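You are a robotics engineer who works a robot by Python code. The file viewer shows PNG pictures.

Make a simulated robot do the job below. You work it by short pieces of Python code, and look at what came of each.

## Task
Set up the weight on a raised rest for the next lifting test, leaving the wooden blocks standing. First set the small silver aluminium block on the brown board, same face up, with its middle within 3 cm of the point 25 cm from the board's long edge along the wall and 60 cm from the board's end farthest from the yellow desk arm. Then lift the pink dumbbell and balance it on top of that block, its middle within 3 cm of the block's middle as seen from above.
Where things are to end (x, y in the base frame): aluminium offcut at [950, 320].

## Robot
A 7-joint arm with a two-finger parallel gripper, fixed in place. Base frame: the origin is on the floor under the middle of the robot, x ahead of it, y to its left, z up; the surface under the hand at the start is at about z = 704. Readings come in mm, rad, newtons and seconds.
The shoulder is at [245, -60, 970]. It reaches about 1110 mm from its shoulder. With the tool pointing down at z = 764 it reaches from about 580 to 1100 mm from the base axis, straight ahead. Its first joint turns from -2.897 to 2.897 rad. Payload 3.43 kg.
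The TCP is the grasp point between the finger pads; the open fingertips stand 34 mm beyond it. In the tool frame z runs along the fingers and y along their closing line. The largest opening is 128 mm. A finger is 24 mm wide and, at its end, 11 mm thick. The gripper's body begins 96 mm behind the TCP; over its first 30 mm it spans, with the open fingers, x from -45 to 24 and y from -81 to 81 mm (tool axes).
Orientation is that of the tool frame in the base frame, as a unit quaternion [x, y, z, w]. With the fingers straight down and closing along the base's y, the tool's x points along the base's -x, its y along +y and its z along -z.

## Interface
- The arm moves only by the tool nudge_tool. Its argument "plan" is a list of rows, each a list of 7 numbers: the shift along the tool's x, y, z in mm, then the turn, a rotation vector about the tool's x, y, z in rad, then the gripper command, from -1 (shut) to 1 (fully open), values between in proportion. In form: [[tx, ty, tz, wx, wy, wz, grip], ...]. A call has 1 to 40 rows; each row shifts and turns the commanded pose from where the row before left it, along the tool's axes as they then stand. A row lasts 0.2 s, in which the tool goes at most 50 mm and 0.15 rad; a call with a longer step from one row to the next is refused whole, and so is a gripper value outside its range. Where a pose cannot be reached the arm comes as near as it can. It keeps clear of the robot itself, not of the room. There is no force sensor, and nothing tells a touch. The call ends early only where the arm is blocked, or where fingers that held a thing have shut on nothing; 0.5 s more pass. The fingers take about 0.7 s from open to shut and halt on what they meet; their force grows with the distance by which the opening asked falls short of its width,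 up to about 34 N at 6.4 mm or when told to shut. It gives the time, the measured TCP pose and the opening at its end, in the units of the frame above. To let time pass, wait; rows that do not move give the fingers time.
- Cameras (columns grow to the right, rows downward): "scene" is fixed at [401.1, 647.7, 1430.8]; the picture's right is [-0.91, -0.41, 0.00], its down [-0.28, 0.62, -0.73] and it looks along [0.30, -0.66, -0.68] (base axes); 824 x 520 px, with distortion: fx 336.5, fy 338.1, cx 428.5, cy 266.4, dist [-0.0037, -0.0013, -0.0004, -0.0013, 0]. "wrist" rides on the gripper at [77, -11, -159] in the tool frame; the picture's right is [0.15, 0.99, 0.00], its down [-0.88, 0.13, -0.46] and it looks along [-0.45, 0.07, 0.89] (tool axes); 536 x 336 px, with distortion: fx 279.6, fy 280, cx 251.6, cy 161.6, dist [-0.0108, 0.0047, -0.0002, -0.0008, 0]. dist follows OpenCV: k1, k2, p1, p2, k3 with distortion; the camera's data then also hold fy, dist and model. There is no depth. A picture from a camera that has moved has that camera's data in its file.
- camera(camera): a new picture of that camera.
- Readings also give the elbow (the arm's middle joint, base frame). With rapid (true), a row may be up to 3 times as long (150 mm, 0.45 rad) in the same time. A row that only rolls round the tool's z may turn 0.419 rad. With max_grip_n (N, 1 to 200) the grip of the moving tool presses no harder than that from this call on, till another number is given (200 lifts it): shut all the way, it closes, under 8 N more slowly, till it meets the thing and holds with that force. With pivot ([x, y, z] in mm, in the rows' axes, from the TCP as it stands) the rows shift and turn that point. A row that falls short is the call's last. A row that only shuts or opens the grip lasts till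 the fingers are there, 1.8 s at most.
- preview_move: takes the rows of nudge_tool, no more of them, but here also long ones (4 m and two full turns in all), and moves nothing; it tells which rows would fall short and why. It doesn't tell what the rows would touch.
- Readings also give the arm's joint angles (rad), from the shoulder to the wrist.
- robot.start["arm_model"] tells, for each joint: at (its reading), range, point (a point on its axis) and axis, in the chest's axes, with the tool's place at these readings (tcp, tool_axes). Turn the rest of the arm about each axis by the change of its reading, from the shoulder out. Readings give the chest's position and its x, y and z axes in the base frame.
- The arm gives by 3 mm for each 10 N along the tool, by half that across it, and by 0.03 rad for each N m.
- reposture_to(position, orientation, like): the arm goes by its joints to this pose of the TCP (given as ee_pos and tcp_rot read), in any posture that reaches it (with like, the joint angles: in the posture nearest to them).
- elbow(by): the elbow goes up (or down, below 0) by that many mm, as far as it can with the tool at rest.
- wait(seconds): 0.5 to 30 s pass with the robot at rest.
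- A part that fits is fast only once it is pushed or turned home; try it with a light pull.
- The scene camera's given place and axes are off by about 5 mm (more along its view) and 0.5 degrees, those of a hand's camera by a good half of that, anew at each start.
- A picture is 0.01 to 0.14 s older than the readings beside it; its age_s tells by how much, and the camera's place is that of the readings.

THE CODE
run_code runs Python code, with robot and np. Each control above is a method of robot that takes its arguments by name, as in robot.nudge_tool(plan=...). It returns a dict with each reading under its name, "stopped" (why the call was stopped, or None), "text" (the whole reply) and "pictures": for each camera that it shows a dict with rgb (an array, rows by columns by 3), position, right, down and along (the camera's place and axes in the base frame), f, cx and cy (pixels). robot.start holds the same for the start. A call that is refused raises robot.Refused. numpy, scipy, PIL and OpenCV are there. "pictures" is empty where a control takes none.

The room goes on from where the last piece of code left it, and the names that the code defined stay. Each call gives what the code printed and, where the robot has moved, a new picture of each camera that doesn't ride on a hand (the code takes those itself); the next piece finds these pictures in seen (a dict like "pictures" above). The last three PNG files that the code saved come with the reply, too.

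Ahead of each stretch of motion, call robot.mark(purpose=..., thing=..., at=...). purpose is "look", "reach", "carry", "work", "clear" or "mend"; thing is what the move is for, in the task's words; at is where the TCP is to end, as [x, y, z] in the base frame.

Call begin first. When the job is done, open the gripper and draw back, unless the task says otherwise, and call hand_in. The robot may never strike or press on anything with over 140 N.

Request:
begin()

```text
The code runs in /workdir/runs/start0.
time: 0.0
ee_pos: [565.0, 131.3, 965.9]
tcp_rot: [0.0, 1.0, -0.001, 0.0]
opening: 128.0
joint angles: [-0.539, -0.079, 0.023, 2.272, 0.009, 0.937, 0.555]
elbow: [249.1, -58.0, 1426.2]
chest position: [259.0, -0.4, 966.3]
chest axes: [[0.9999, 0.0, -0.0137], [0.0, 1.0, 0.0], [0.0137, 0.0, 0.9999]]
at 0 s; pictures: scene
```

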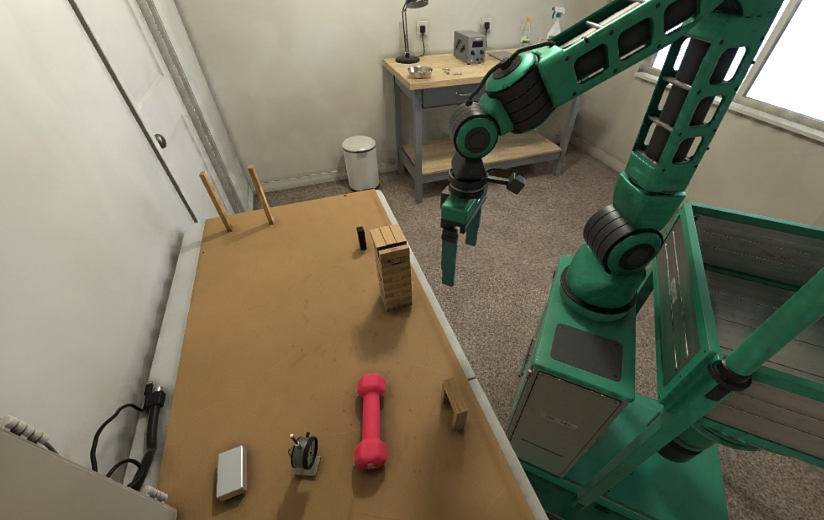

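```python
import numpy as np, cv2
from PIL import Image
print(robot.start.keys())
print(robot.start['text'])
print(robot.start['arm_model'])
s=robot.camera(camera='scene'); w=robot.camera(camera='wrist')
S=s['pictures']['scene']; W=w['pictures']['wrist']
for P in (S,W):
    print({k:v for k,v in P.items() if k!='rgb'})
Image.fromarray(S['rgb']).resize((1648,1040),Image.LANCZOS).save('s.png')
Image.fromarray(W['rgb']).resize((1072,672),Image.LANCZOS).save('w.png')
Image.fromarray(S['rgb'][350:520,190:490]).resize((1500,850),Image.BICUBIC).save('s2.png')
```

```text
dict_keys(['stopped', 'text', 'time', 'ee_pos', 'tcp_rot', 'opening', 'joint angles', 'elbow', 'chest position', 'chest axes', 'pictures', 'arm_model'])
time: 0.0
ee_pos: [565.0, 131.3, 965.9]
tcp_rot: [0.0, 1.0, -0.001, 0.0]
opening: 128.0
joint angles: [-0.539, -0.079, 0.023, 2.272, 0.009, 0.937, 0.555]
elbow: [249.1, -58.0, 1426.2]
chest position: [259.0, -0.4, 966.3]
chest axes: [[0.9999, 0.0, -0.0137], [0.0, 1.0, 0.0], [0.0137, 0.0, 0.9999]]
{'at': [-0.53878, -0.07924, 0.02251, 2.27224, 0.00908, 0.93724, 0.55414], 'range': [[-2.86234, 2.86234], [-1.46608, 2.05949], [-2.56563, 2.56563], [0.03491, 2.56563], [-1.46608, 1.46608], [-2.00713, 2.00713], [-3.00197, 3.00197]], 'point': [[-11.2, -60.0, -146.5], [-13.3, -60.0, 3.5], [-24.4, -65.5, 139.6], [-15.6, -56.5, 461.1], [225.8, 93.6, 312.7], [286.2, 130.2, 263.2], [288.1, 130.2, 193.3]], 'axis': [[0.0137, 0.0, -0.9999], [-0.5131, 0.8583, -0.007], [-0.0815, -0.0406, 0.9958], [-0.5322, 0.8466, -0.0091], [-0.4816, -0.3115, -0.8192], [-0.5259, 0.8504, -0.0143], [0.0269, -0.0001, -0.9996]], 'slides': [False, False, False, False, False, False, False], 'tcp': [293.0, 130.1, 12.3], 'tool_axes': [[-0.9996, 0.0002, -0.0269], [0.0002, 1.0, -0.0001], [0.0269, -0.0001, -0.9996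]]}
{'position': array([ 401.1,  647.7, 1430.8]), 'right': array([-0.9106, -0.4133,  0.    ]), 'down': array([-0.2829,  0.6233, -0.729 ]), 'along': array([ 0.3013, -0.6639, -0.6845]), 'f': 336.5, 'cx': 428.5, 'cy': 266.4, 'fy': 338.1, 'dist': array([-0.0037, -0.0013, -0.0004, -0.0013,  0.    ]), 'model': 'radial', 'age_s': 0.091}
{'position': array([ 487.9,  118.8, 1124.4]), 'right': array([-0.1461,  0.9893, -0.0013]), 'down': array([0.8805, 0.1307, 0.4556]), 'along': array([ 0.4509,  0.0654, -0.8901]), 'f': 279.6, 'cx': 251.6, 'cy': 161.6, 'fy': 280.0, 'dist': array([-0.0108,  0.0047, -0.0002, -0.0008,  0.    ]), 'model': 'radial', 'age_s': 0.03}
at 0 s; pictures: s.png, w.png, s2.png
```

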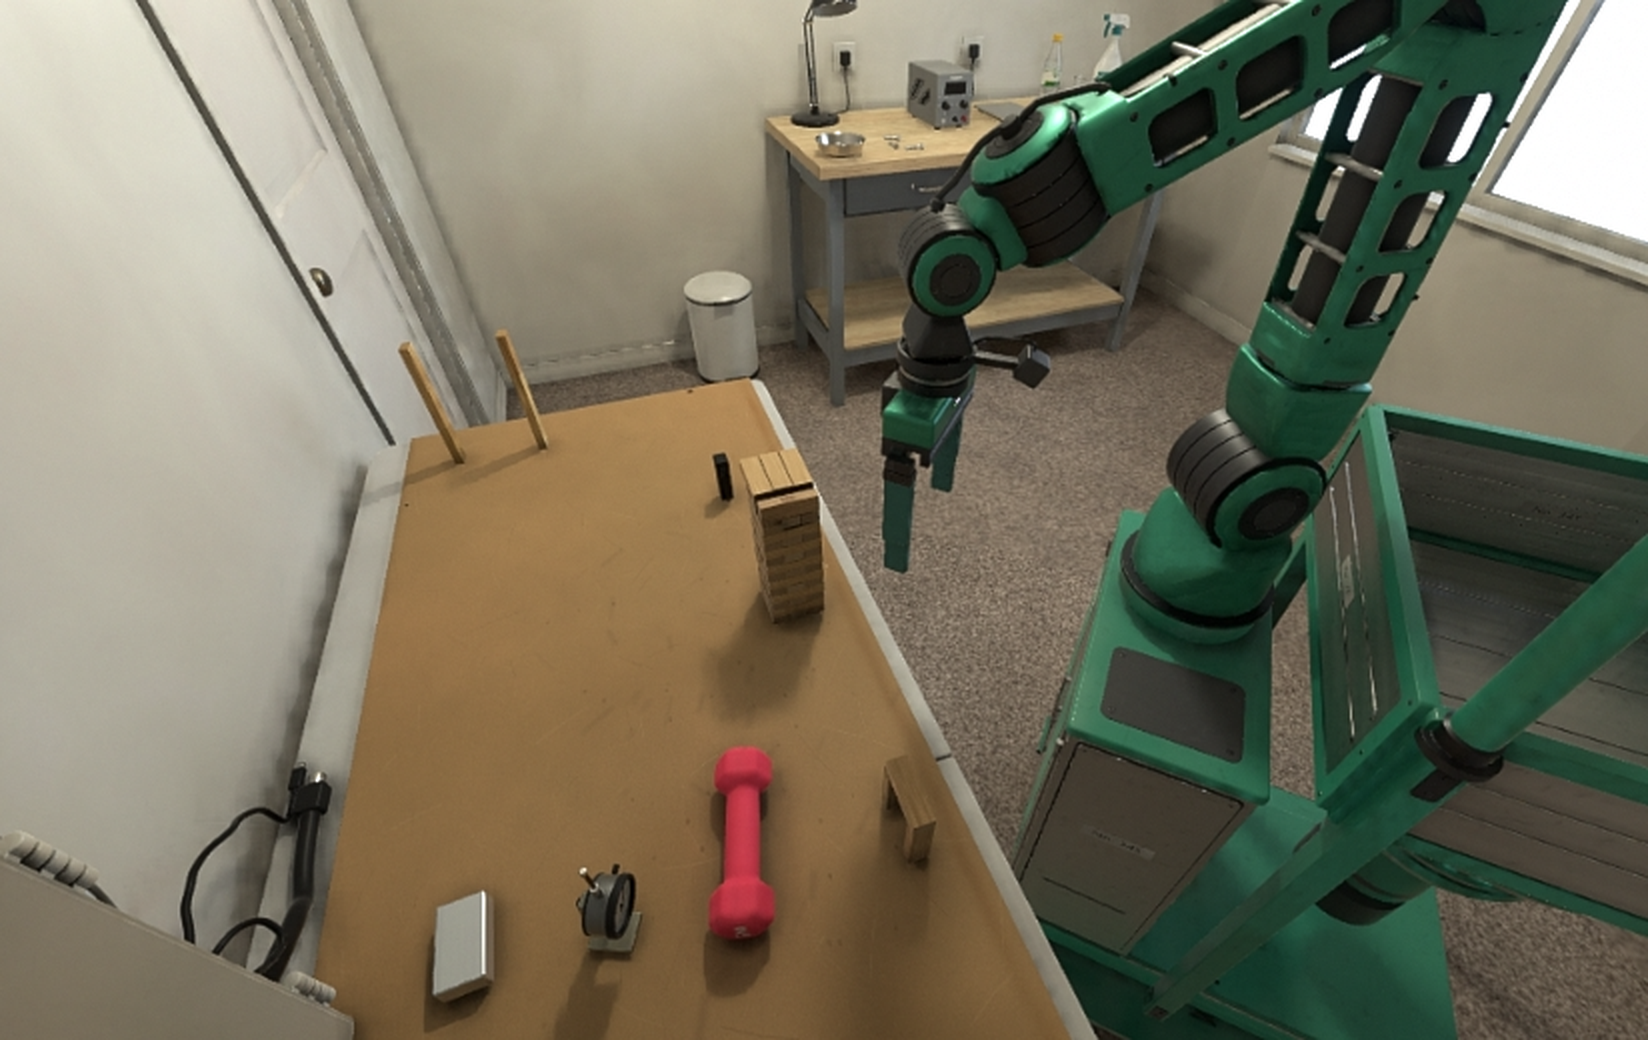

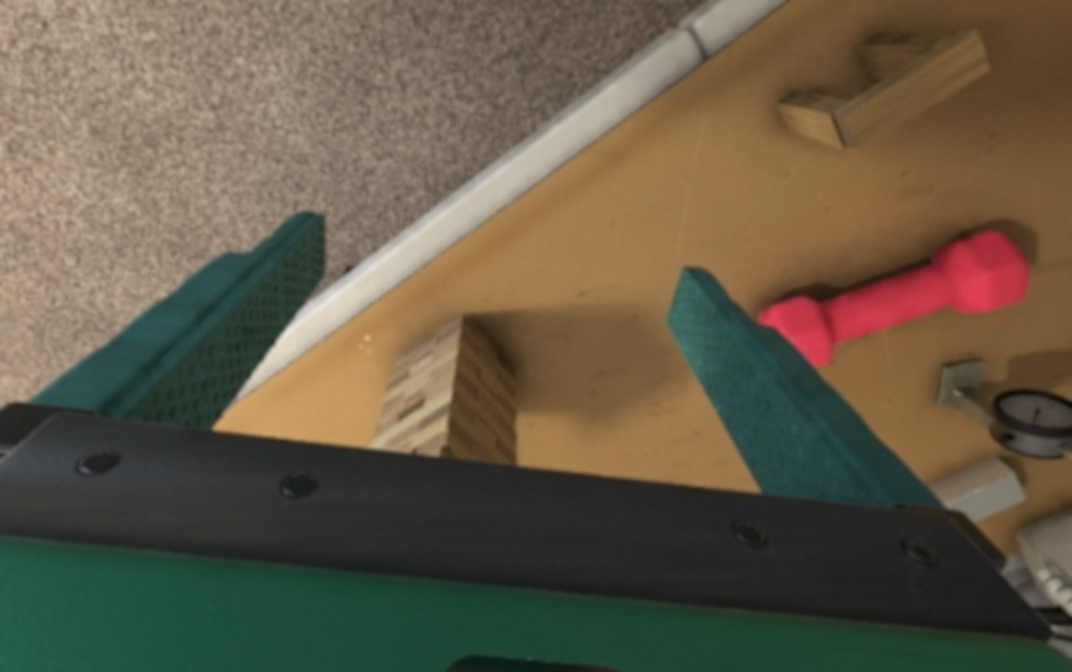

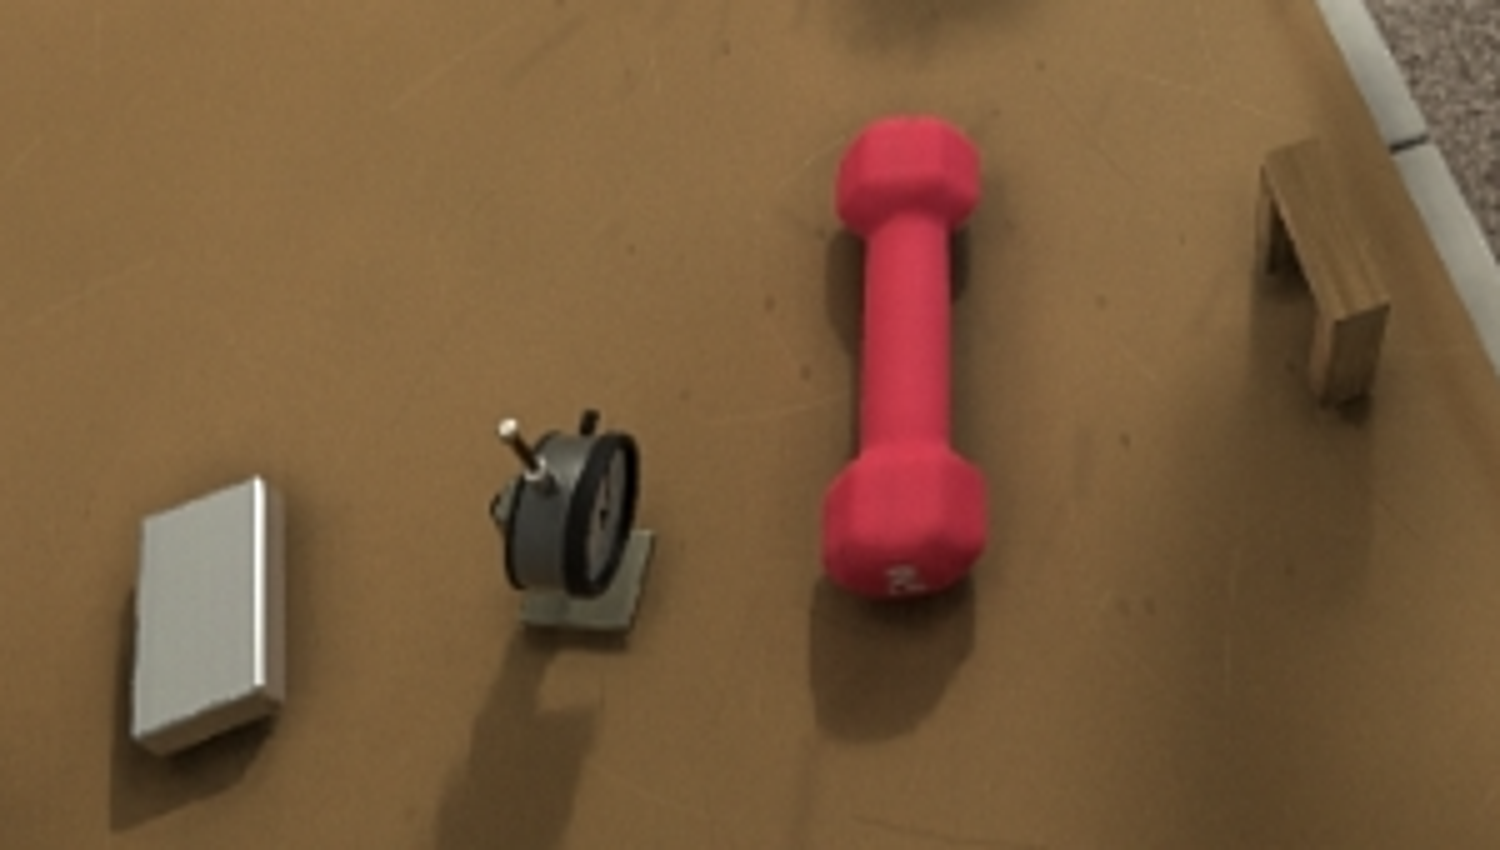

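```python
from scipy.spatial.transform import Rotation as Rot
def KD(P): return np.array([[P['f'],0,P['cx']],[0,P['fy'],P['cy']],[0,0,1.]]), np.array(P['dist'],float)
def RM(P): return np.array([P['right'],P['down'],P['along']],float)
def ray(P,u,v):
    K,D=KD(P); x=cv2.undistortPoints(np.array([[[u,v]]],float),K,D)[0,0]
    d=RM(P).T@np.array([x[0],x[1],1]); return np.array(P['position'],float), d/np.linalg.norm(d)
def onz(P,u,v,z):
    o,d=ray(P,u,v); return o+d*(z-o[2])/d[2]
def proj(P,X):
    X=np.atleast_2d(np.array(X,float)); K,D=KD(P)
    c=(X-P['position'])@RM(P).T
    return cv2.projectPoints(c,np.zeros(3),np.zeros(3),K,D)[0][:,0]
def tri(*obs):
    A=np.zeros((3,3));b=np.zeros(3);rs=[]
    for P,u,v in obs:
        o,d=ray(P,u,v);M=np.eye(3)-np.outer(d,d);A+=M;b+=M@o;rs.append((M,o))
    X=np.linalg.solve(A,b); return X.round(1),[round(float(np.linalg.norm(M@(X-o))),1) for M,o in rs]
def top(P,z,x0,x1,y0,y1,s=1.,grid=100):
    xs=np.arange(x0,x1,1/s); ys=np.arange(y1,y0,-1/s)
    XX,YY=np.meshgrid(xs,ys); pts=np.stack([XX.ravel(),YY.ravel(),np.full(XX.size,z)],1)
    c=(pts-P['position'])@RM(P).T
    x=c[:,0]/c[:,2];y=c[:,1]/c[:,2];r2=x*x+y*y;k1,k2,p1,p2,k3=P['dist']
    f=1+k1*r2+k2*r2*r2
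    u=P['f']*(x*f+2*p1*x*y+p2*(r2+2*x*x))+P['cx'];v=P['fy']*(y*f+p1*(r2+2*y*y)+2*p2*x*y)+P['cy']
    bad=(c[:,2]<1)|(r2>4);u[bad]=-10
    im=cv2.remap(P['rgb'],u.reshape(XX.shape).astype('f4'),v.reshape(XX.shape).astype('f4'),cv2.INTER_CUBIC)
    im=np.ascontiguousarray(im)
    for gx in range(int(np.ceil(x0/grid))*grid,int(x1),grid):
        cv2.line(im,(int((gx-x0)*s),0),(int((gx-x0)*s),im.shape[0]),(0,255,255),1);cv2.putText(im,str(gx),(int((gx-x0)*s)+2,12),0,.45,(255,255,0))
    for gy in range(int(np.ceil(y0/grid))*grid,int(y1),grid):
        cv2.line(im,(0,int((y1-gy)*s)),(im.shape[1],int((y1-gy)*s)),(0,255,255),1);cv2.putText(im,str(gy),(2,int((y1-gy)*s)-2),0,.45,(255,255,0))
    return im
def crop(P,u0,v0,u1,v1,k,name):
    Image.fromarray(P['rgb'][v0:v1,u0:u1]).resize(((u1-u0)*k,(v1-v0)*k),Image.BICUBIC).save(name)
Image.fromarray(top(S,704,200,1600,-400,1100,0.8)).save('t.png')
Image.fromarray(top(W,704,300,1200,0,900,1)).save('t2.png')
crop(W,360,0,536,336,4,'w2.png')
```

```text
at 0 s; pictures: t.png, t2.png, w2.png
```

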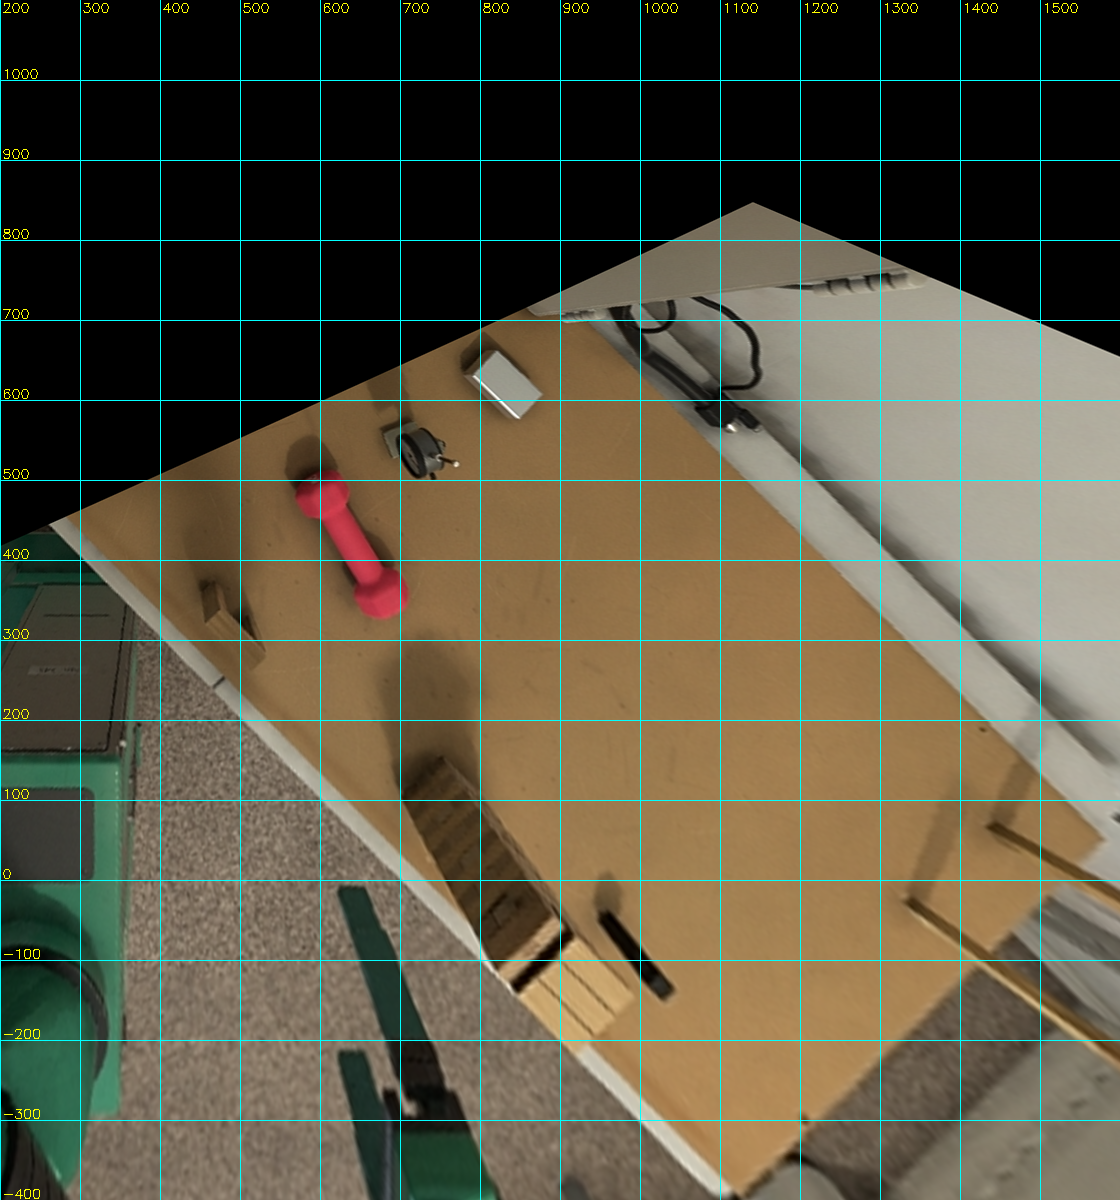

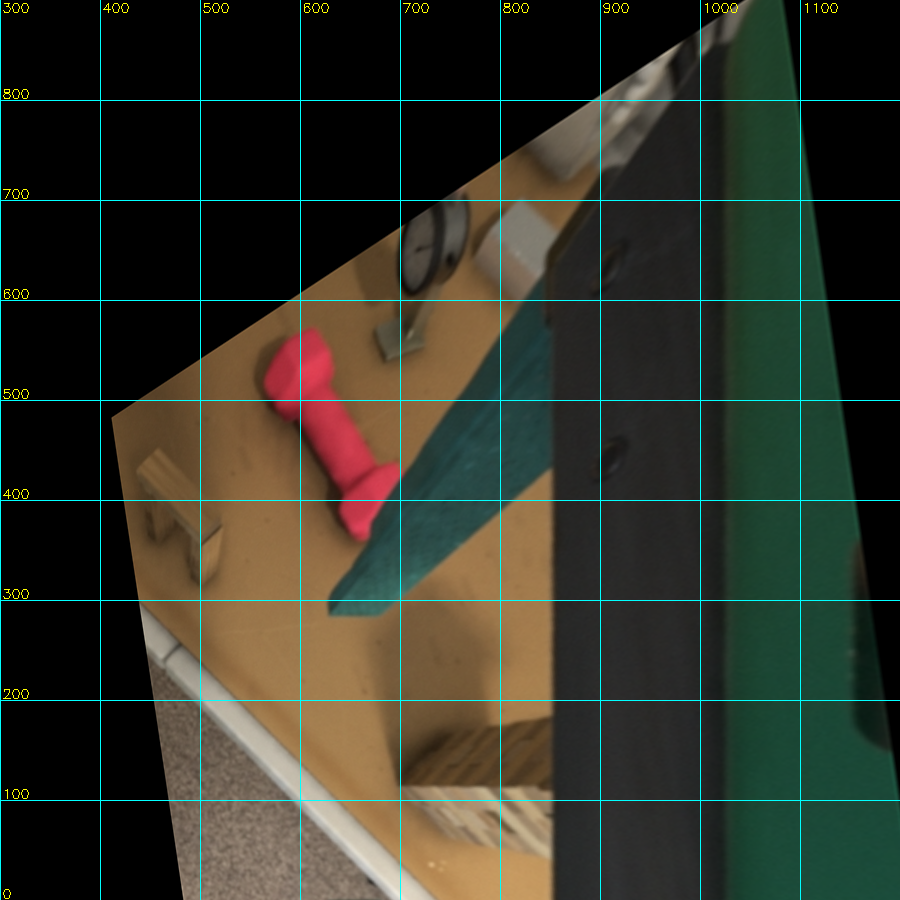

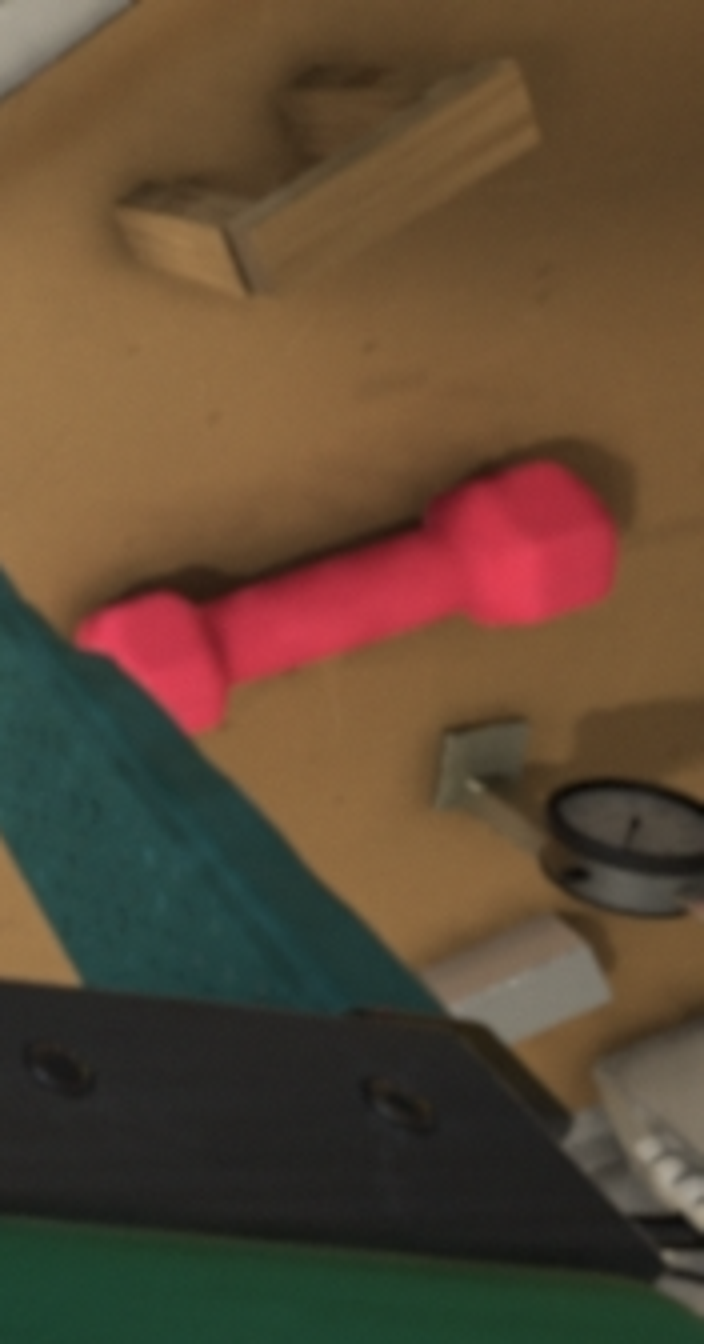

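```python
def s2(u,v): return ((u+.5)/5-.5+190,(v+.5)/5-.5+350)
def w2(u,v): return ((u+.5)/4-.5+360,(v+.5)/4-.5)
print('block top far corner',tri((S,*s2(133,738)),(W,*w2(612,996))))
print('block top near corner',tri((S,*s2(262,686)),(W,*w2(584,946))))
print('block bot near corner',tri((S,*s2(283,708)),(W,*w2(555,914))))
print('gauge base',tri((S,*s2(628,628)),(W,*w2(526,720))),tri((S,*s2(655,532)),(W,*w2(445,732))))
print('arch',tri((S,*s2(1388,302)),(W,*w2(515,62))),tri((S,*s2(1335,320)),(W,*w2(541,137))))
for z in (724,729,734):
    print(z,[onz(S,*s2(*p),z)[:2].round(1) for p in [(133,738),(262,686),(260,477),(143,521)]])
print([onz(S,*s2(*p),704)[:2].round(1) for p in [(160,757),(283,708),(285,497)]])
for z in (729,):
    print([onz(S,*s2(*p),z)[:2].round(1) for p in [(865,260),(950,260),(860,430),(950,430),(836,185),(981,175),(823,525),(988,515)]])
print('board',[onz(S,*p,704)[:2].round(0) for p in [(205.5,219),(375,189.5),(158.5,490),(535,519)]])
crop(S,0,360,260,520,6,'a.png'); crop(S,340,360,410,485,10,'b.png'); crop(W,470,220,536,336,10,'c.png')
```

```text
block top far corner (array([799.5, 662.4, 733.7]), [3.2, 3.2])
block top near corner (array([771.8, 631.7, 733.5]), [2.2, 2.2])
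block bot near corner (array([770.1, 633.2, 713.4]), [2.3, 2.3])
gauge base (array([671.6, 560.3, 715.1]), [2.1, 2.1]) (array([682.9, 529.3, 714.6]), [2.4, 2.4])
arch (array([448.7, 362.8, 796.4]), [0.8, 0.8]) (array([464.4, 378.1, 797.8]), [0.8, 0.8])
724 [array([808.7, 662.2]), array([779.4, 631.2]), array([835.2, 578.8]), array([863.9, 609.4])]
729 [array([805.8, 662.1]), array([776.7, 631.3]), array([832.2, 579.3]), array([860.7, 609.6])]
734 [array([802.9, 662. ]), array([774. , 631.4]), array([829.1, 579.8]), array([857.4, 609.9])]
[array([806.5, 662.7]), array([777.5, 632.7]), array([832.6, 578.3])]
[array([664.4, 407.9]), array([631.3, 392.9]), array([628.7, 467.6]), array([596.1, 452.8]), array([694.5, 384.4]), array([638.5, 353.8]), array([622.7, 502.8]), array([566.9, 473.7])]
board [array([1579.,   52.]), array([1116., -389.]), array([927., 699.]), array([282., 454.])]
at 0 s; pictures: a.png, b.png, c.png
```

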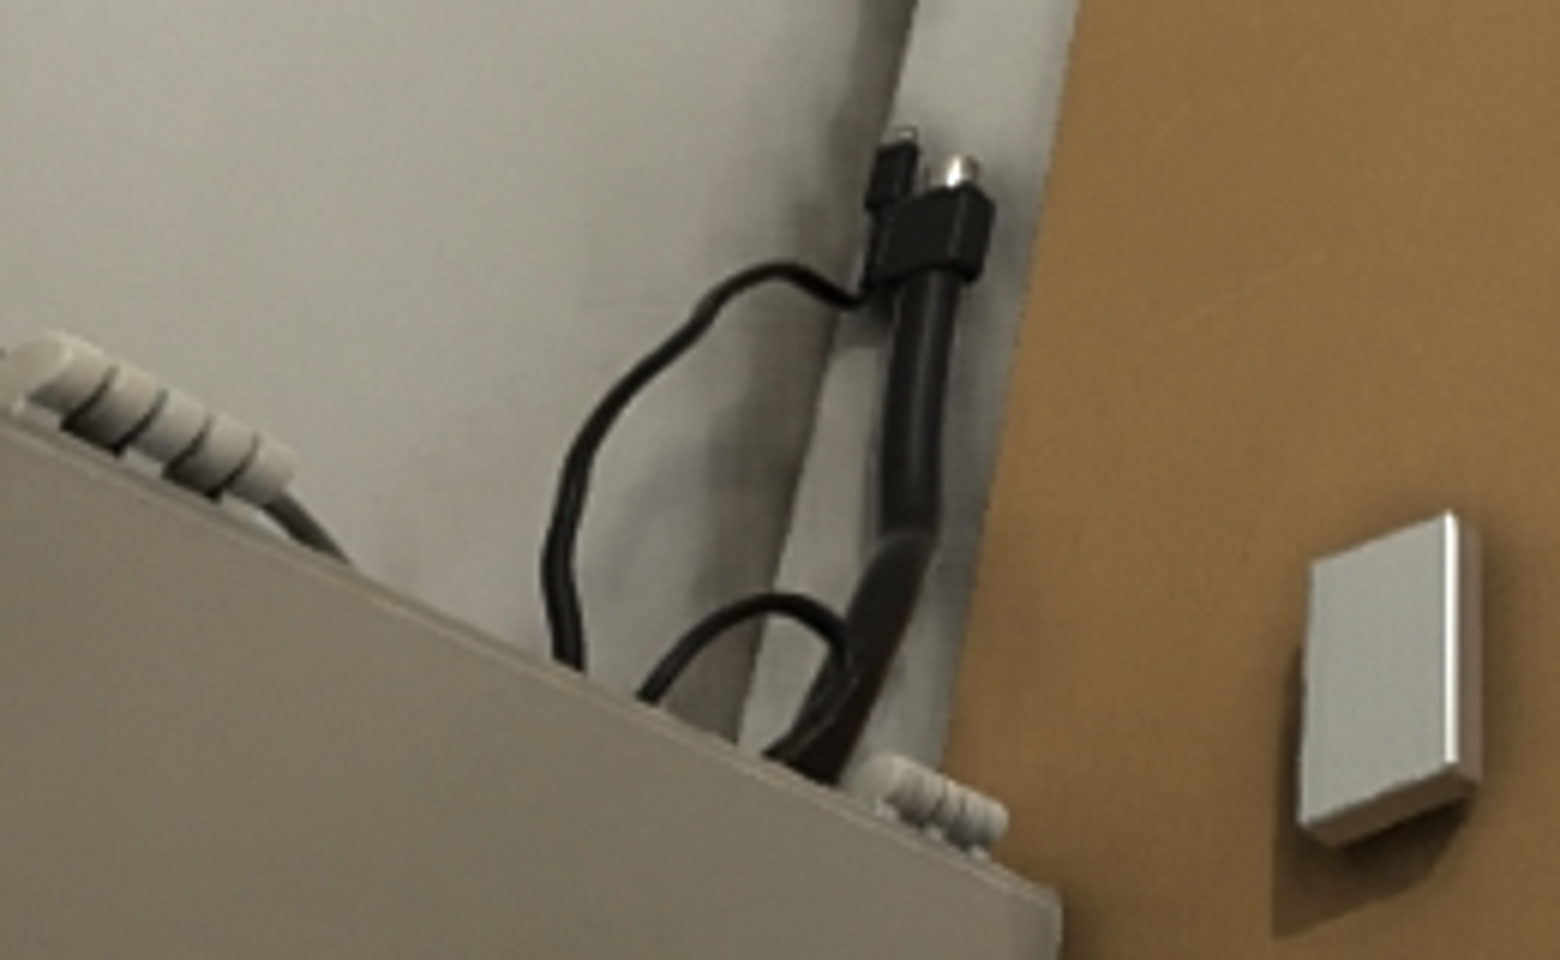

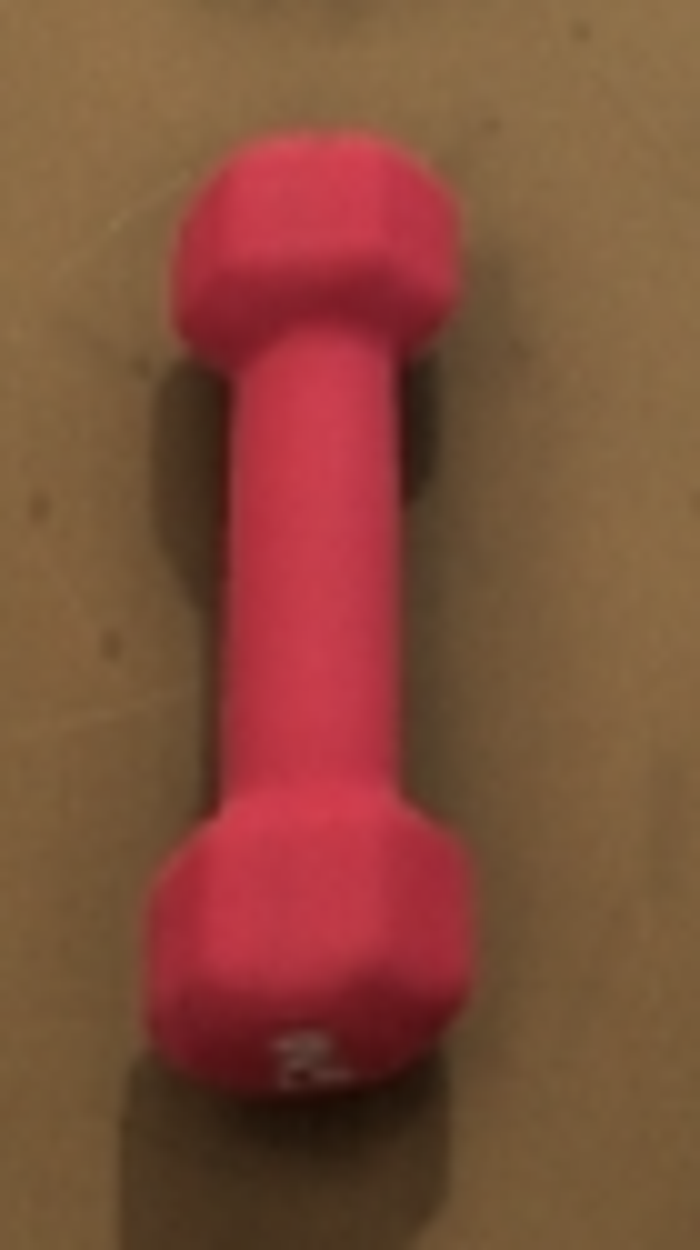

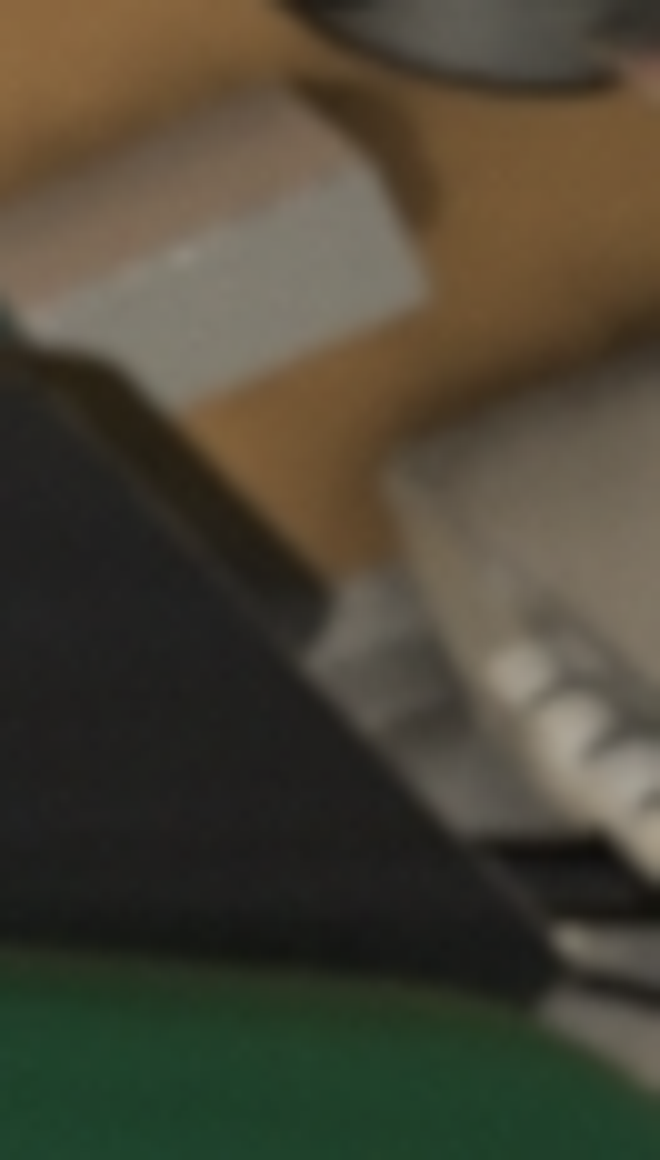

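```python
from scipy.interpolate import CubicSpline, PchipInterpolator
from scipy.spatial.transform import Slerp
print('gauge dial',tri((S,*s2(605,512)),(W,*w2(635,825))))
print('box corner',tri((S,176.5,510.5),(W,508,266)))
print('tower top',[onz(S,*p,935)[:2].round() for p in [(370,229),(398,224),(408,245),(379,254)]])
def Rdown(yaw):  # yaw (deg) from the start orientation about base z
    return Rot.from_euler('z',yaw,degrees=True)*Rot.from_quat([0,1,0,0])
cmd={'p':np.array(robot.start['ee_pos'],float),'R':Rot.from_quat(robot.start['tcp_rot']),'g':1.0}
def G(mm): return mm/64-1
def bez(pts,n=400):
    pts=np.array(pts,float);t=np.linspace(0,1,n)[:,None,None];Q=np.repeat(pts[None],n,0)
    while Q.shape[1]>1: Q=Q[:,:-1]*(1-t)+Q[:,1:]*t
    return Q[:,0]
def plan(ctrl,R1=None,g1=None,n=10):
    R1=cmd['R'] if R1 is None else R1; g1=cmd['g'] if g1 is None else g1
    C=bez([cmd['p']]+list(ctrl)); L=np.r_[0,np.cumsum(np.linalg.norm(np.diff(C,axis=0),axis=1))]
    t=np.arange(1,n+1)/n; s=t*t*(3-2*t)
    sl=Slerp([0,1],Rot.concatenate([cmd['R'],R1]))
    p,R=cmd['p'].copy(),cmd['R'];rows=[];ps=[]
    for si in s:
        q=np.array([np.interp(si*L[-1],L,C[:,k]) for k in range(3)]);Rq=sl(min(si,1))
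        rows.append([*map(float,R.inv().apply(q-p)),*map(float,(R.inv()*Rq).as_rotvec()),float(cmd['g']+(g1-cmd['g'])*si)])
        p,R=q,Rq;ps.append(q)
    return rows,dict(p=p,R=R,g=g1),np.array(ps)
def go(pl,**kw):
    rows,end,_=pl
    r=robot.nudge_tool(plan=rows,**kw); cmd.update(end)
    print(r['text']); print('cmd',cmd['p'].round(1),'rot err',(Rot.from_quat(r['tcp_rot'])*cmd['R'].inv()).as_rotvec().round(4)); return r
pl=plan([[690,380,975],[816,621,975],[816,621,870]],Rdown(46.8),G(108),n=18)
print(pl[2].round()); print(robot.preview_move(plan=pl[0])['text'])
```

```text
gauge dial (array([673.9, 543.7, 789.8]), [1.5, 1.5])
box corner (array([858.8, 706.1, 714.6]), [2.1, 2.1])
tower top [array([804., 105.]), array([752.,  59.]), array([692., 121.]), array([737., 176.])]
[[567. 136. 966.]
 [574. 149. 967.]
 [585. 170. 967.]
 [598. 198. 968.]
 [615. 230. 969.]
 [634. 268. 969.]
 [654. 308. 970.]
 [676. 350. 969.]
 [698. 394. 967.]
 [721. 437. 964.]
 [742. 479. 959.]
 [763. 519. 952.]
 [782. 555. 942.]
 [797. 585. 927.]
 [808. 607. 909.]
 [814. 618. 890.]
 [816. 621. 875.]
 [816. 621. 870.]]
would fall short: row 14, 15, 16 (row 14: the arm is stretched; short by 11.0 mm and 0.017 rad; no clear posture reaches the last pose from here; it does with the tool turned by [0.384, -0.367, 0.0] rad about the base axes)
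at 0 s; pictures: scene
```

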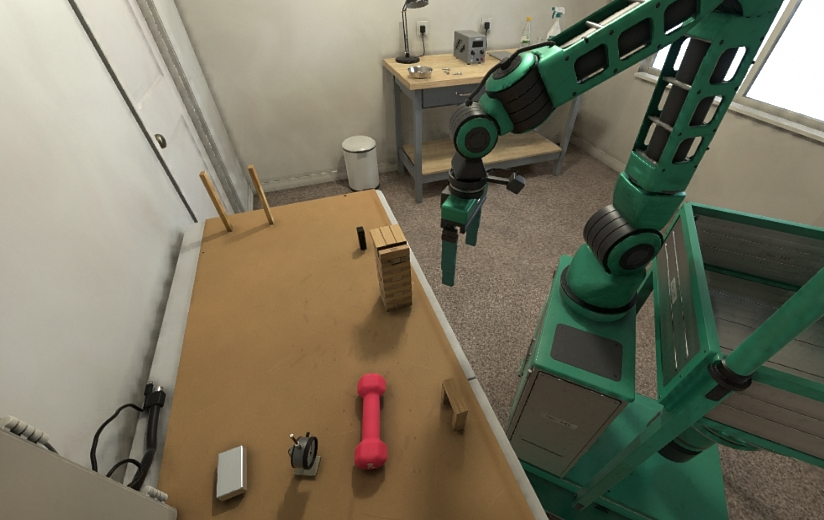

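```python
def Rl(yaw,lean): return Rdown(yaw)*Rot.from_euler('y',-lean,degrees=True)
for lean in (12,16,20,24):
    R=Rl(46.8,lean); z=R.apply([0,0,1])
    tip=np.array([816,621,716.]); g=tip-30*z; h=g-100*z
    pl=plan([[680,360,965],h-90*z,h],R,G(108),n=17)
    rows=pl[0]+[[0,0,25,0,0,0,.7]]*4
    print(lean,z.round(2),h.round(),robot.preview_move(plan=rows)['text'])
print('plunger',[onz(S,*s2(508,430),z).round() for z in (820,830,840,850)])
```

```text
12 [ 0.14  0.15 -0.98] [797. 601. 843.] every row is in reach
16 [ 0.19  0.2  -0.96] [791. 595. 841.] every row is in reach
20 [ 0.23  0.25 -0.94] [786. 589. 838.] every row is in reach
24 [ 0.28  0.3  -0.91] [780. 582. 835.] every row is in reach
plunger [array([710., 541., 820.]), array([705., 543., 830.]), array([700., 545., 840.]), array([695., 547., 850.])]
at 0 s; pictures: scene
```

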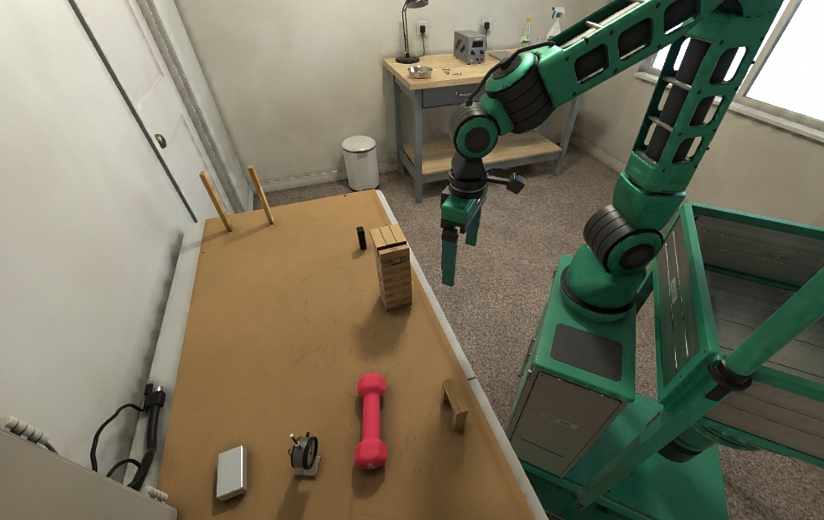

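```python
R=Rl(46.8,16); z=R.apply([0,0,1]); g=np.array([816,621,716.])-30*z; h=g-100*z
pl=plan([[680,360,970],h-130*z,h],R,G(108),n=18)
print(pl[2].round()); pv=robot.preview_move(plan=pl[0])['text']; print(pv)
if 'every row' in pv:
    robot.mark(purpose='reach',thing='silver aluminium block',at=[float(v) for v in g.round()])
    r=go(pl)
    W1=robot.camera(camera='wrist')['pictures']['wrist']; r1=r
    S1=robot.camera(camera='scene')['pictures']['scene']
    crop(W1,0,0,536,336,3,'w.png')
```

```text
[[567. 136. 966.]
 [574. 148. 966.]
 [584. 168. 966.]
 [596. 195. 967.]
 [612. 226. 967.]
 [629. 262. 967.]
 [647. 301. 966.]
 [667. 342. 963.]
 [686. 384. 960.]
 [706. 426. 954.]
 [725. 466. 946.]
 [742. 504. 934.]
 [758. 536. 918.]
 [771. 562. 899.]
 [781. 580. 878.]
 [787. 590. 859.]
 [790. 594. 846.]
 [791. 595. 841.]]
every row is in reach
time: 4.2
ee_pos: [792.1, 593.8, 843.9]
tcp_rot: [-0.391, 0.91, 0.055, 0.127]
opening: 109.0
joint angles: [-0.887, 0.913, 0.033, 1.063, 0.094, 0.876, 0.01]
elbow: [488.4, 241.2, 1216.5]
joints allow a turn about the tool's z of: [4.189, -4.363]
chest position: [258.7, -0.3, 966.2]
chest axes: [[0.9999, 0.0, -0.0138], [0.0, 1.0, -0.0001], [0.0138, 0.0001, 0.9999]]
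cmd [791.5 594.9 841. ] rot err [-0.0006  0.0017 -0.0051]
at 4 s; pictures: scene, w.png
```

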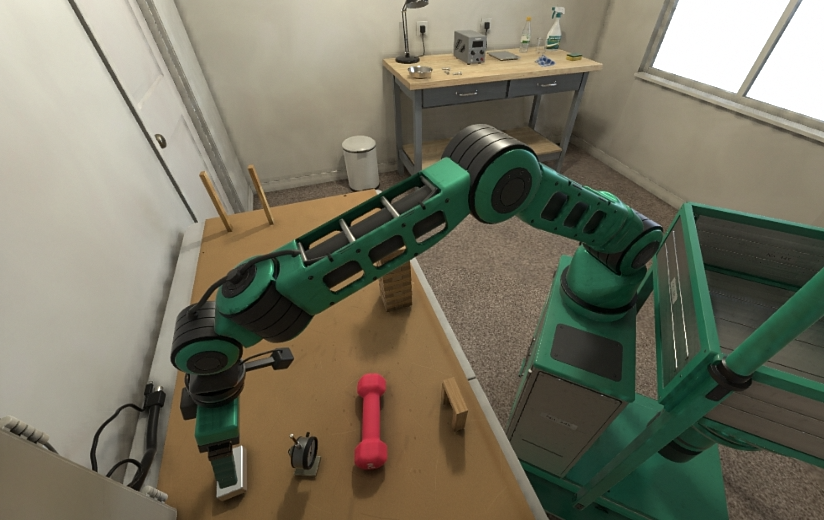

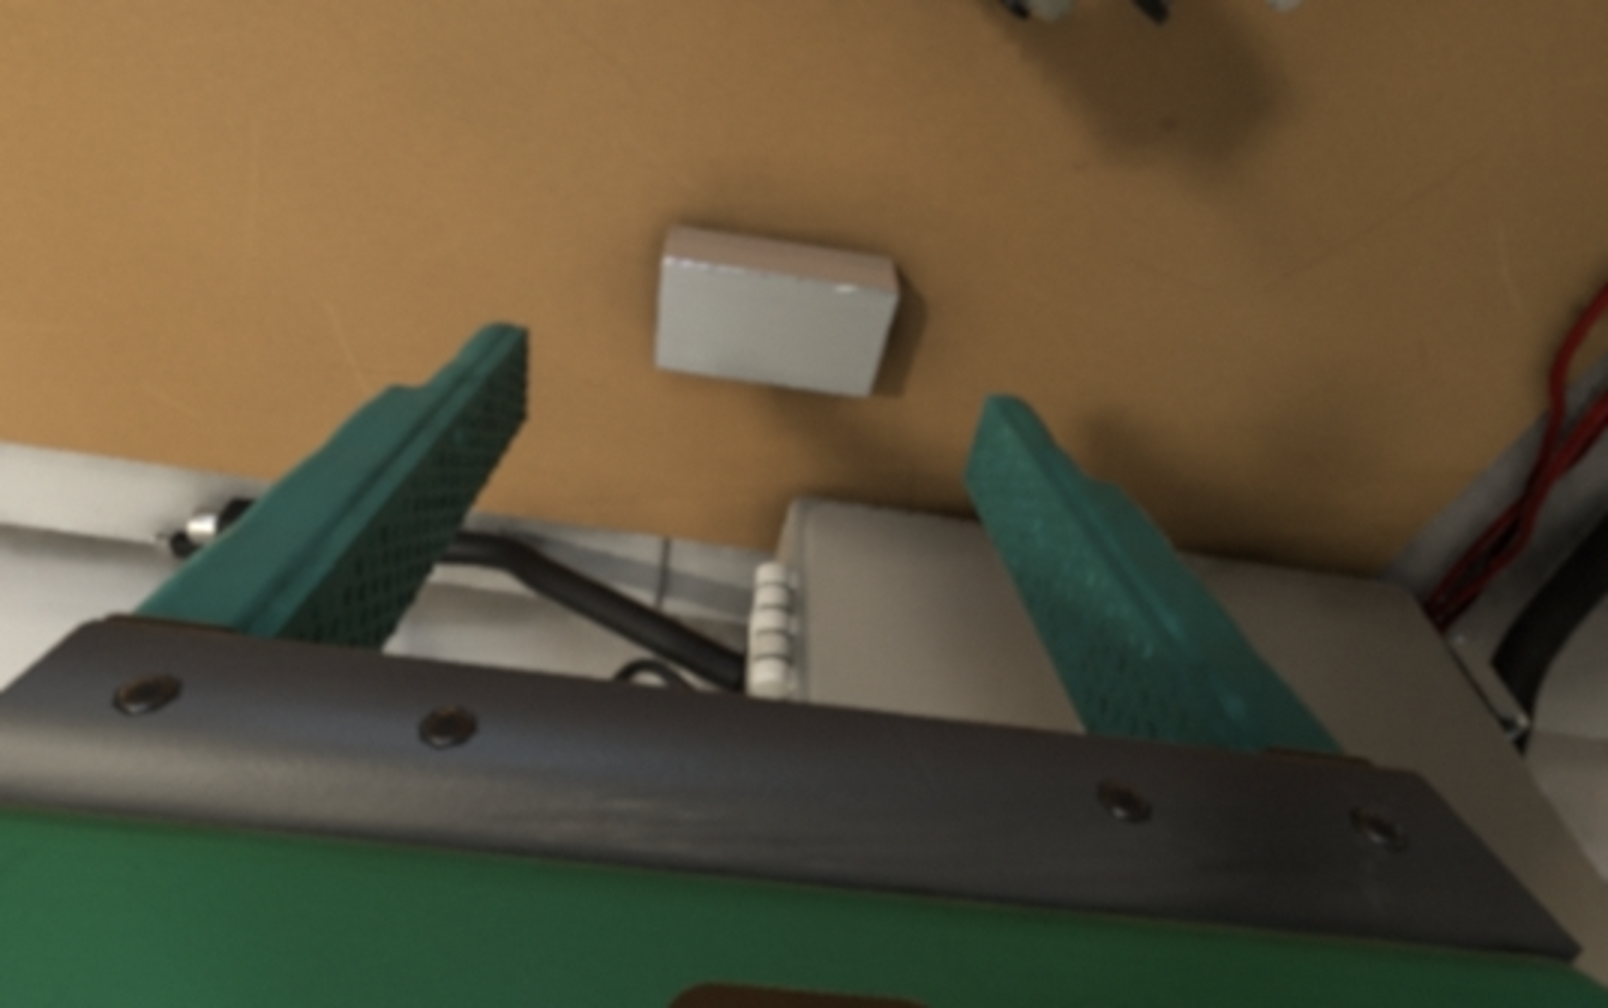

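```python
from scipy.optimize import least_squares
print(robot.camera(camera='wrist')['text'])
def k3(u,v): return ((u+.5)/3-.5,(v+.5)/3-.5)
def adj(P,e):
    M=RM(P);U,_,Vt=np.linalg.svd(M);M=U@Vt
    Q=dict(P);Q['position']=np.array(P['position'])+M.T@e[:3]
    M2=(M.T@Rot.from_rotvec(e[3:6]).as_matrix()).T
    Q['right'],Q['down'],Q['along']=M2;return Q
def corner(b,su,sv,t):
    a=np.radians(b[3]);v=np.array([np.cos(a),np.sin(a),0]);u=np.array([-np.sin(a),np.cos(a),0])
    return np.array(b[:3])+su*u*b[4]/2+sv*v*b[5]/2+np.array([0,0,t*b[6]])
obsB=[(S,0,(1,1,1),s2(133,738)),(S,0,(1,-1,1),s2(262,686)),(S,0,(-1,-1,1),s2(260,475)),(S,0,(-1,1,1),s2(143,521)),(S,0,(1,1,0),s2(160,757)),(S,0,(1,-1,0),s2(283,708)),(S,0,(-1,-1,0),s2(285,497)),
(W,1,(1,1,1),w2(612,996)),(W,1,(1,-1,1),w2(586,944)),(W,1,(1,-1,0),w2(553,912)),
(W1,1,(1,1,1),k3(869,397)),(W1,1,(1,-1,1),k3(899,293)),(W1,1,(-1,-1,1),k3(662,259)),(W1,1,(-1,1,1),k3(657,366)),(W1,1,(1,-1,0),k3(891,259)),(W1,1,(-1,-1,0),k3(671,225))]
def toolpt(r,p): return np.array(r['ee_pos'])+Rot.from_quat(r['tcp_rot']).apply(p)
c=robot.camera(camera='wrist'); print(c.keys())
for sy in (-1,1):
    for sx in (1,-1): print(sy,sx,(proj(W1,toolpt(r1,[12*sx,sy*54.5,34]))*3+1).round())
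def res(x):
    e=[x[:6],x[6:12]];b=x[12:]
    out=[x[:6]/[4,4,7,.007,.007,.007],x[6:12]/[2.5,2.5,3.5,.004,.004,.004]]
    for P,k,c,uv in obsB: out.append((proj(adj(P,e[k]),corner(b,*c))[0]-uv)/0.5)
    return np.concatenate(out)
sol=least_squares(res,np.r_[np.zeros(12),816,621,710,46.8,76,42,20]);print(sol.x.round(3),sol.cost)
print(np.sqrt(np.diag(np.linalg.inv(sol.jac.T@sol.jac))).round(3))
print('plunger',tri((S,*s2(508,430)),(W1,*k3(1283,0))))
crop(W1,130,60,370,180,7,'w.png')
```

```text
taken
dict_keys(['stopped', 'text', 'taken', 'pictures'])
-1 1 [[541. 338.]]
-1 -1 [[538. 430.]]
1 1 [[988. 401.]]
1 -1 [[963. 487.]]
[ 6.03000e-01  1.45700e+00 -1.19000e-01 -0.00000e+00 -0.00000e+00
 -2.00000e-03  2.40000e-01  5.05000e-01 -8.26000e-01 -2.00000e-03
  0.00000e+00  2.00000e-03  8.12058e+02  6.22338e+02  7.12594e+02
  4.64440e+01  7.59100e+01  4.17260e+01  2.23340e+01] 7.1265164243827135
[3.363e+00 3.467e+00 5.639e+00 5.000e-03 5.000e-03 5.000e-03 2.247e+00
 2.015e+00 3.093e+00 4.000e-03 3.000e-03 3.000e-03 3.367e+00 2.741e+00
 5.585e+00 3.080e-01 1.085e+00 6.670e-01 7.040e-01]
plunger (array([687.8, 549.9, 865.3]), [1.0, 1.0])
at 4 s; pictures: w.png
```

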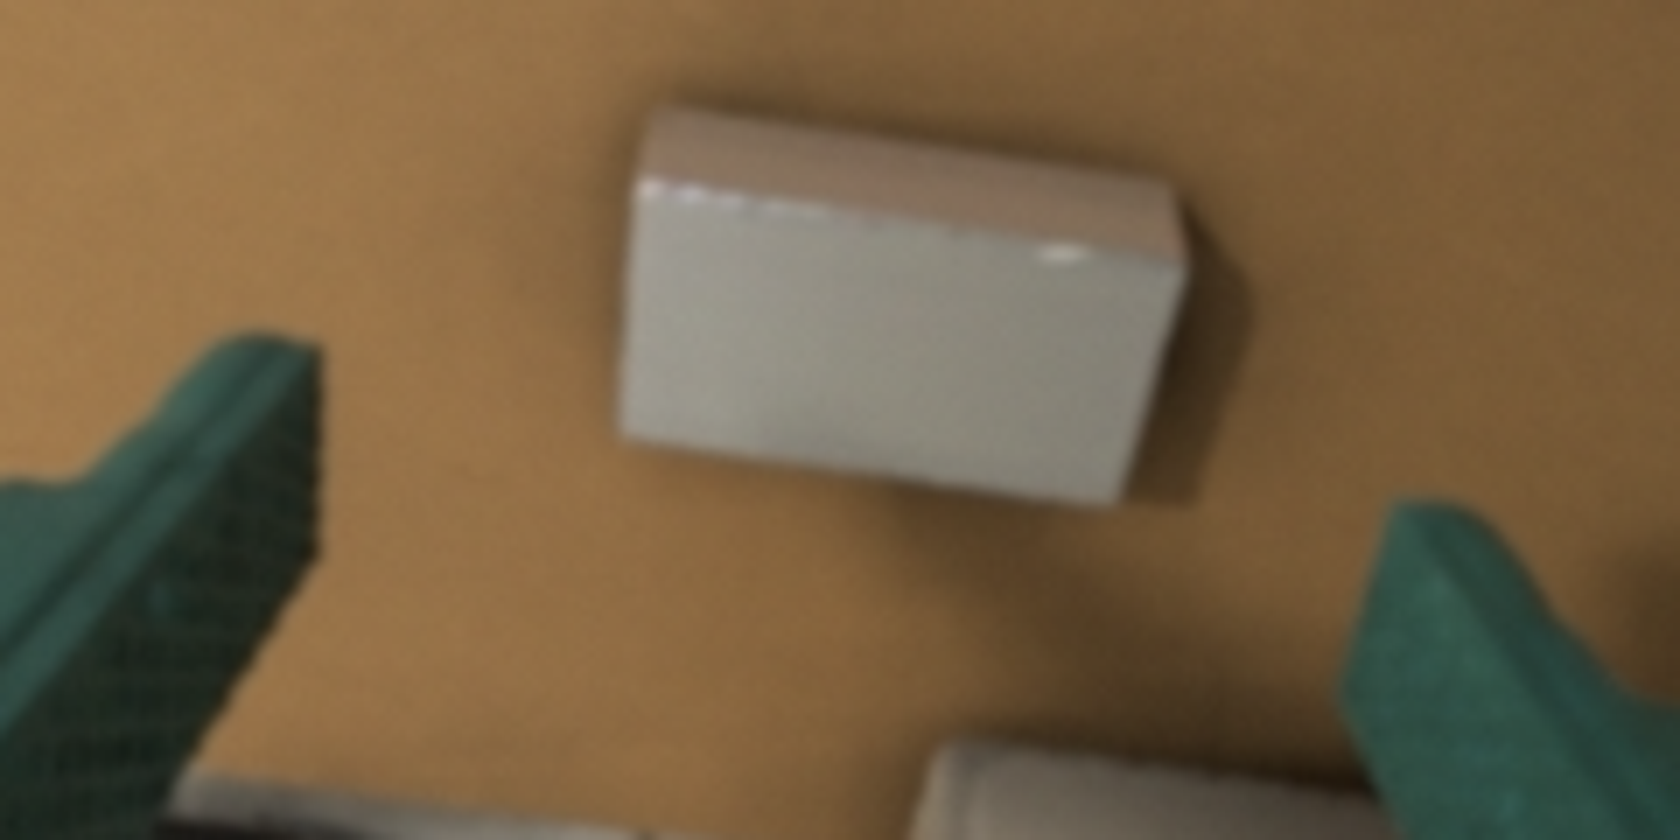

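```python
def avgpic(cam,n=6):
    Ps=[robot.camera(camera=cam)['pictures'][cam] for _ in range(n)]
    P=dict(Ps[-1]);P['rgb']=np.mean([p['rgb'] for p in Ps],0).round().astype('u1');return P
W1=avgpic('wrist');S1=avgpic('scene')
print(W1['position'],toolpt(r1,[77,-11,-159]),W['position'],toolpt(robot.start,[77,-11,-159]))
crop(S,420,180,500,300,10,'a.png'); crop(W,130,0,430,230,5,'b.png'); crop(S,360,270,500,440,7,'c.png')
for sy in (-1,1):
    for sx in (1,-1): print(sy,sx,((proj(W,toolpt(robot.start,[12*sx,sy*64,34]))-[130,0])*5+2).round(),((proj(S,[toolpt(robot.start,[12*sx,sy*yy,34]) for yy in (64,75)])-[420,180])*10+4.5).round().tolist())
```

```text
[719.8 498.4 974.7] [719.19580707 500.81512396 975.69450474] [ 487.9  118.8 1124.4] [ 488.          120.61802168 1124.92168198]
-1 1 [[183. 547.]] [[532.0, 688.0], [547.0, 660.0]]
-1 -1 [[181. 703.]] [[433.0, 661.0], [450.0, 633.0]]
1 1 [[1060.  671.]] [[328.0, 1059.0], [308.0, 1095.0]]
1 -1 [[1015.  814.]] [[219.0, 1024.0], [199.0, 1060.0]]
at 4 s; pictures: a.png, b.png, c.png
```

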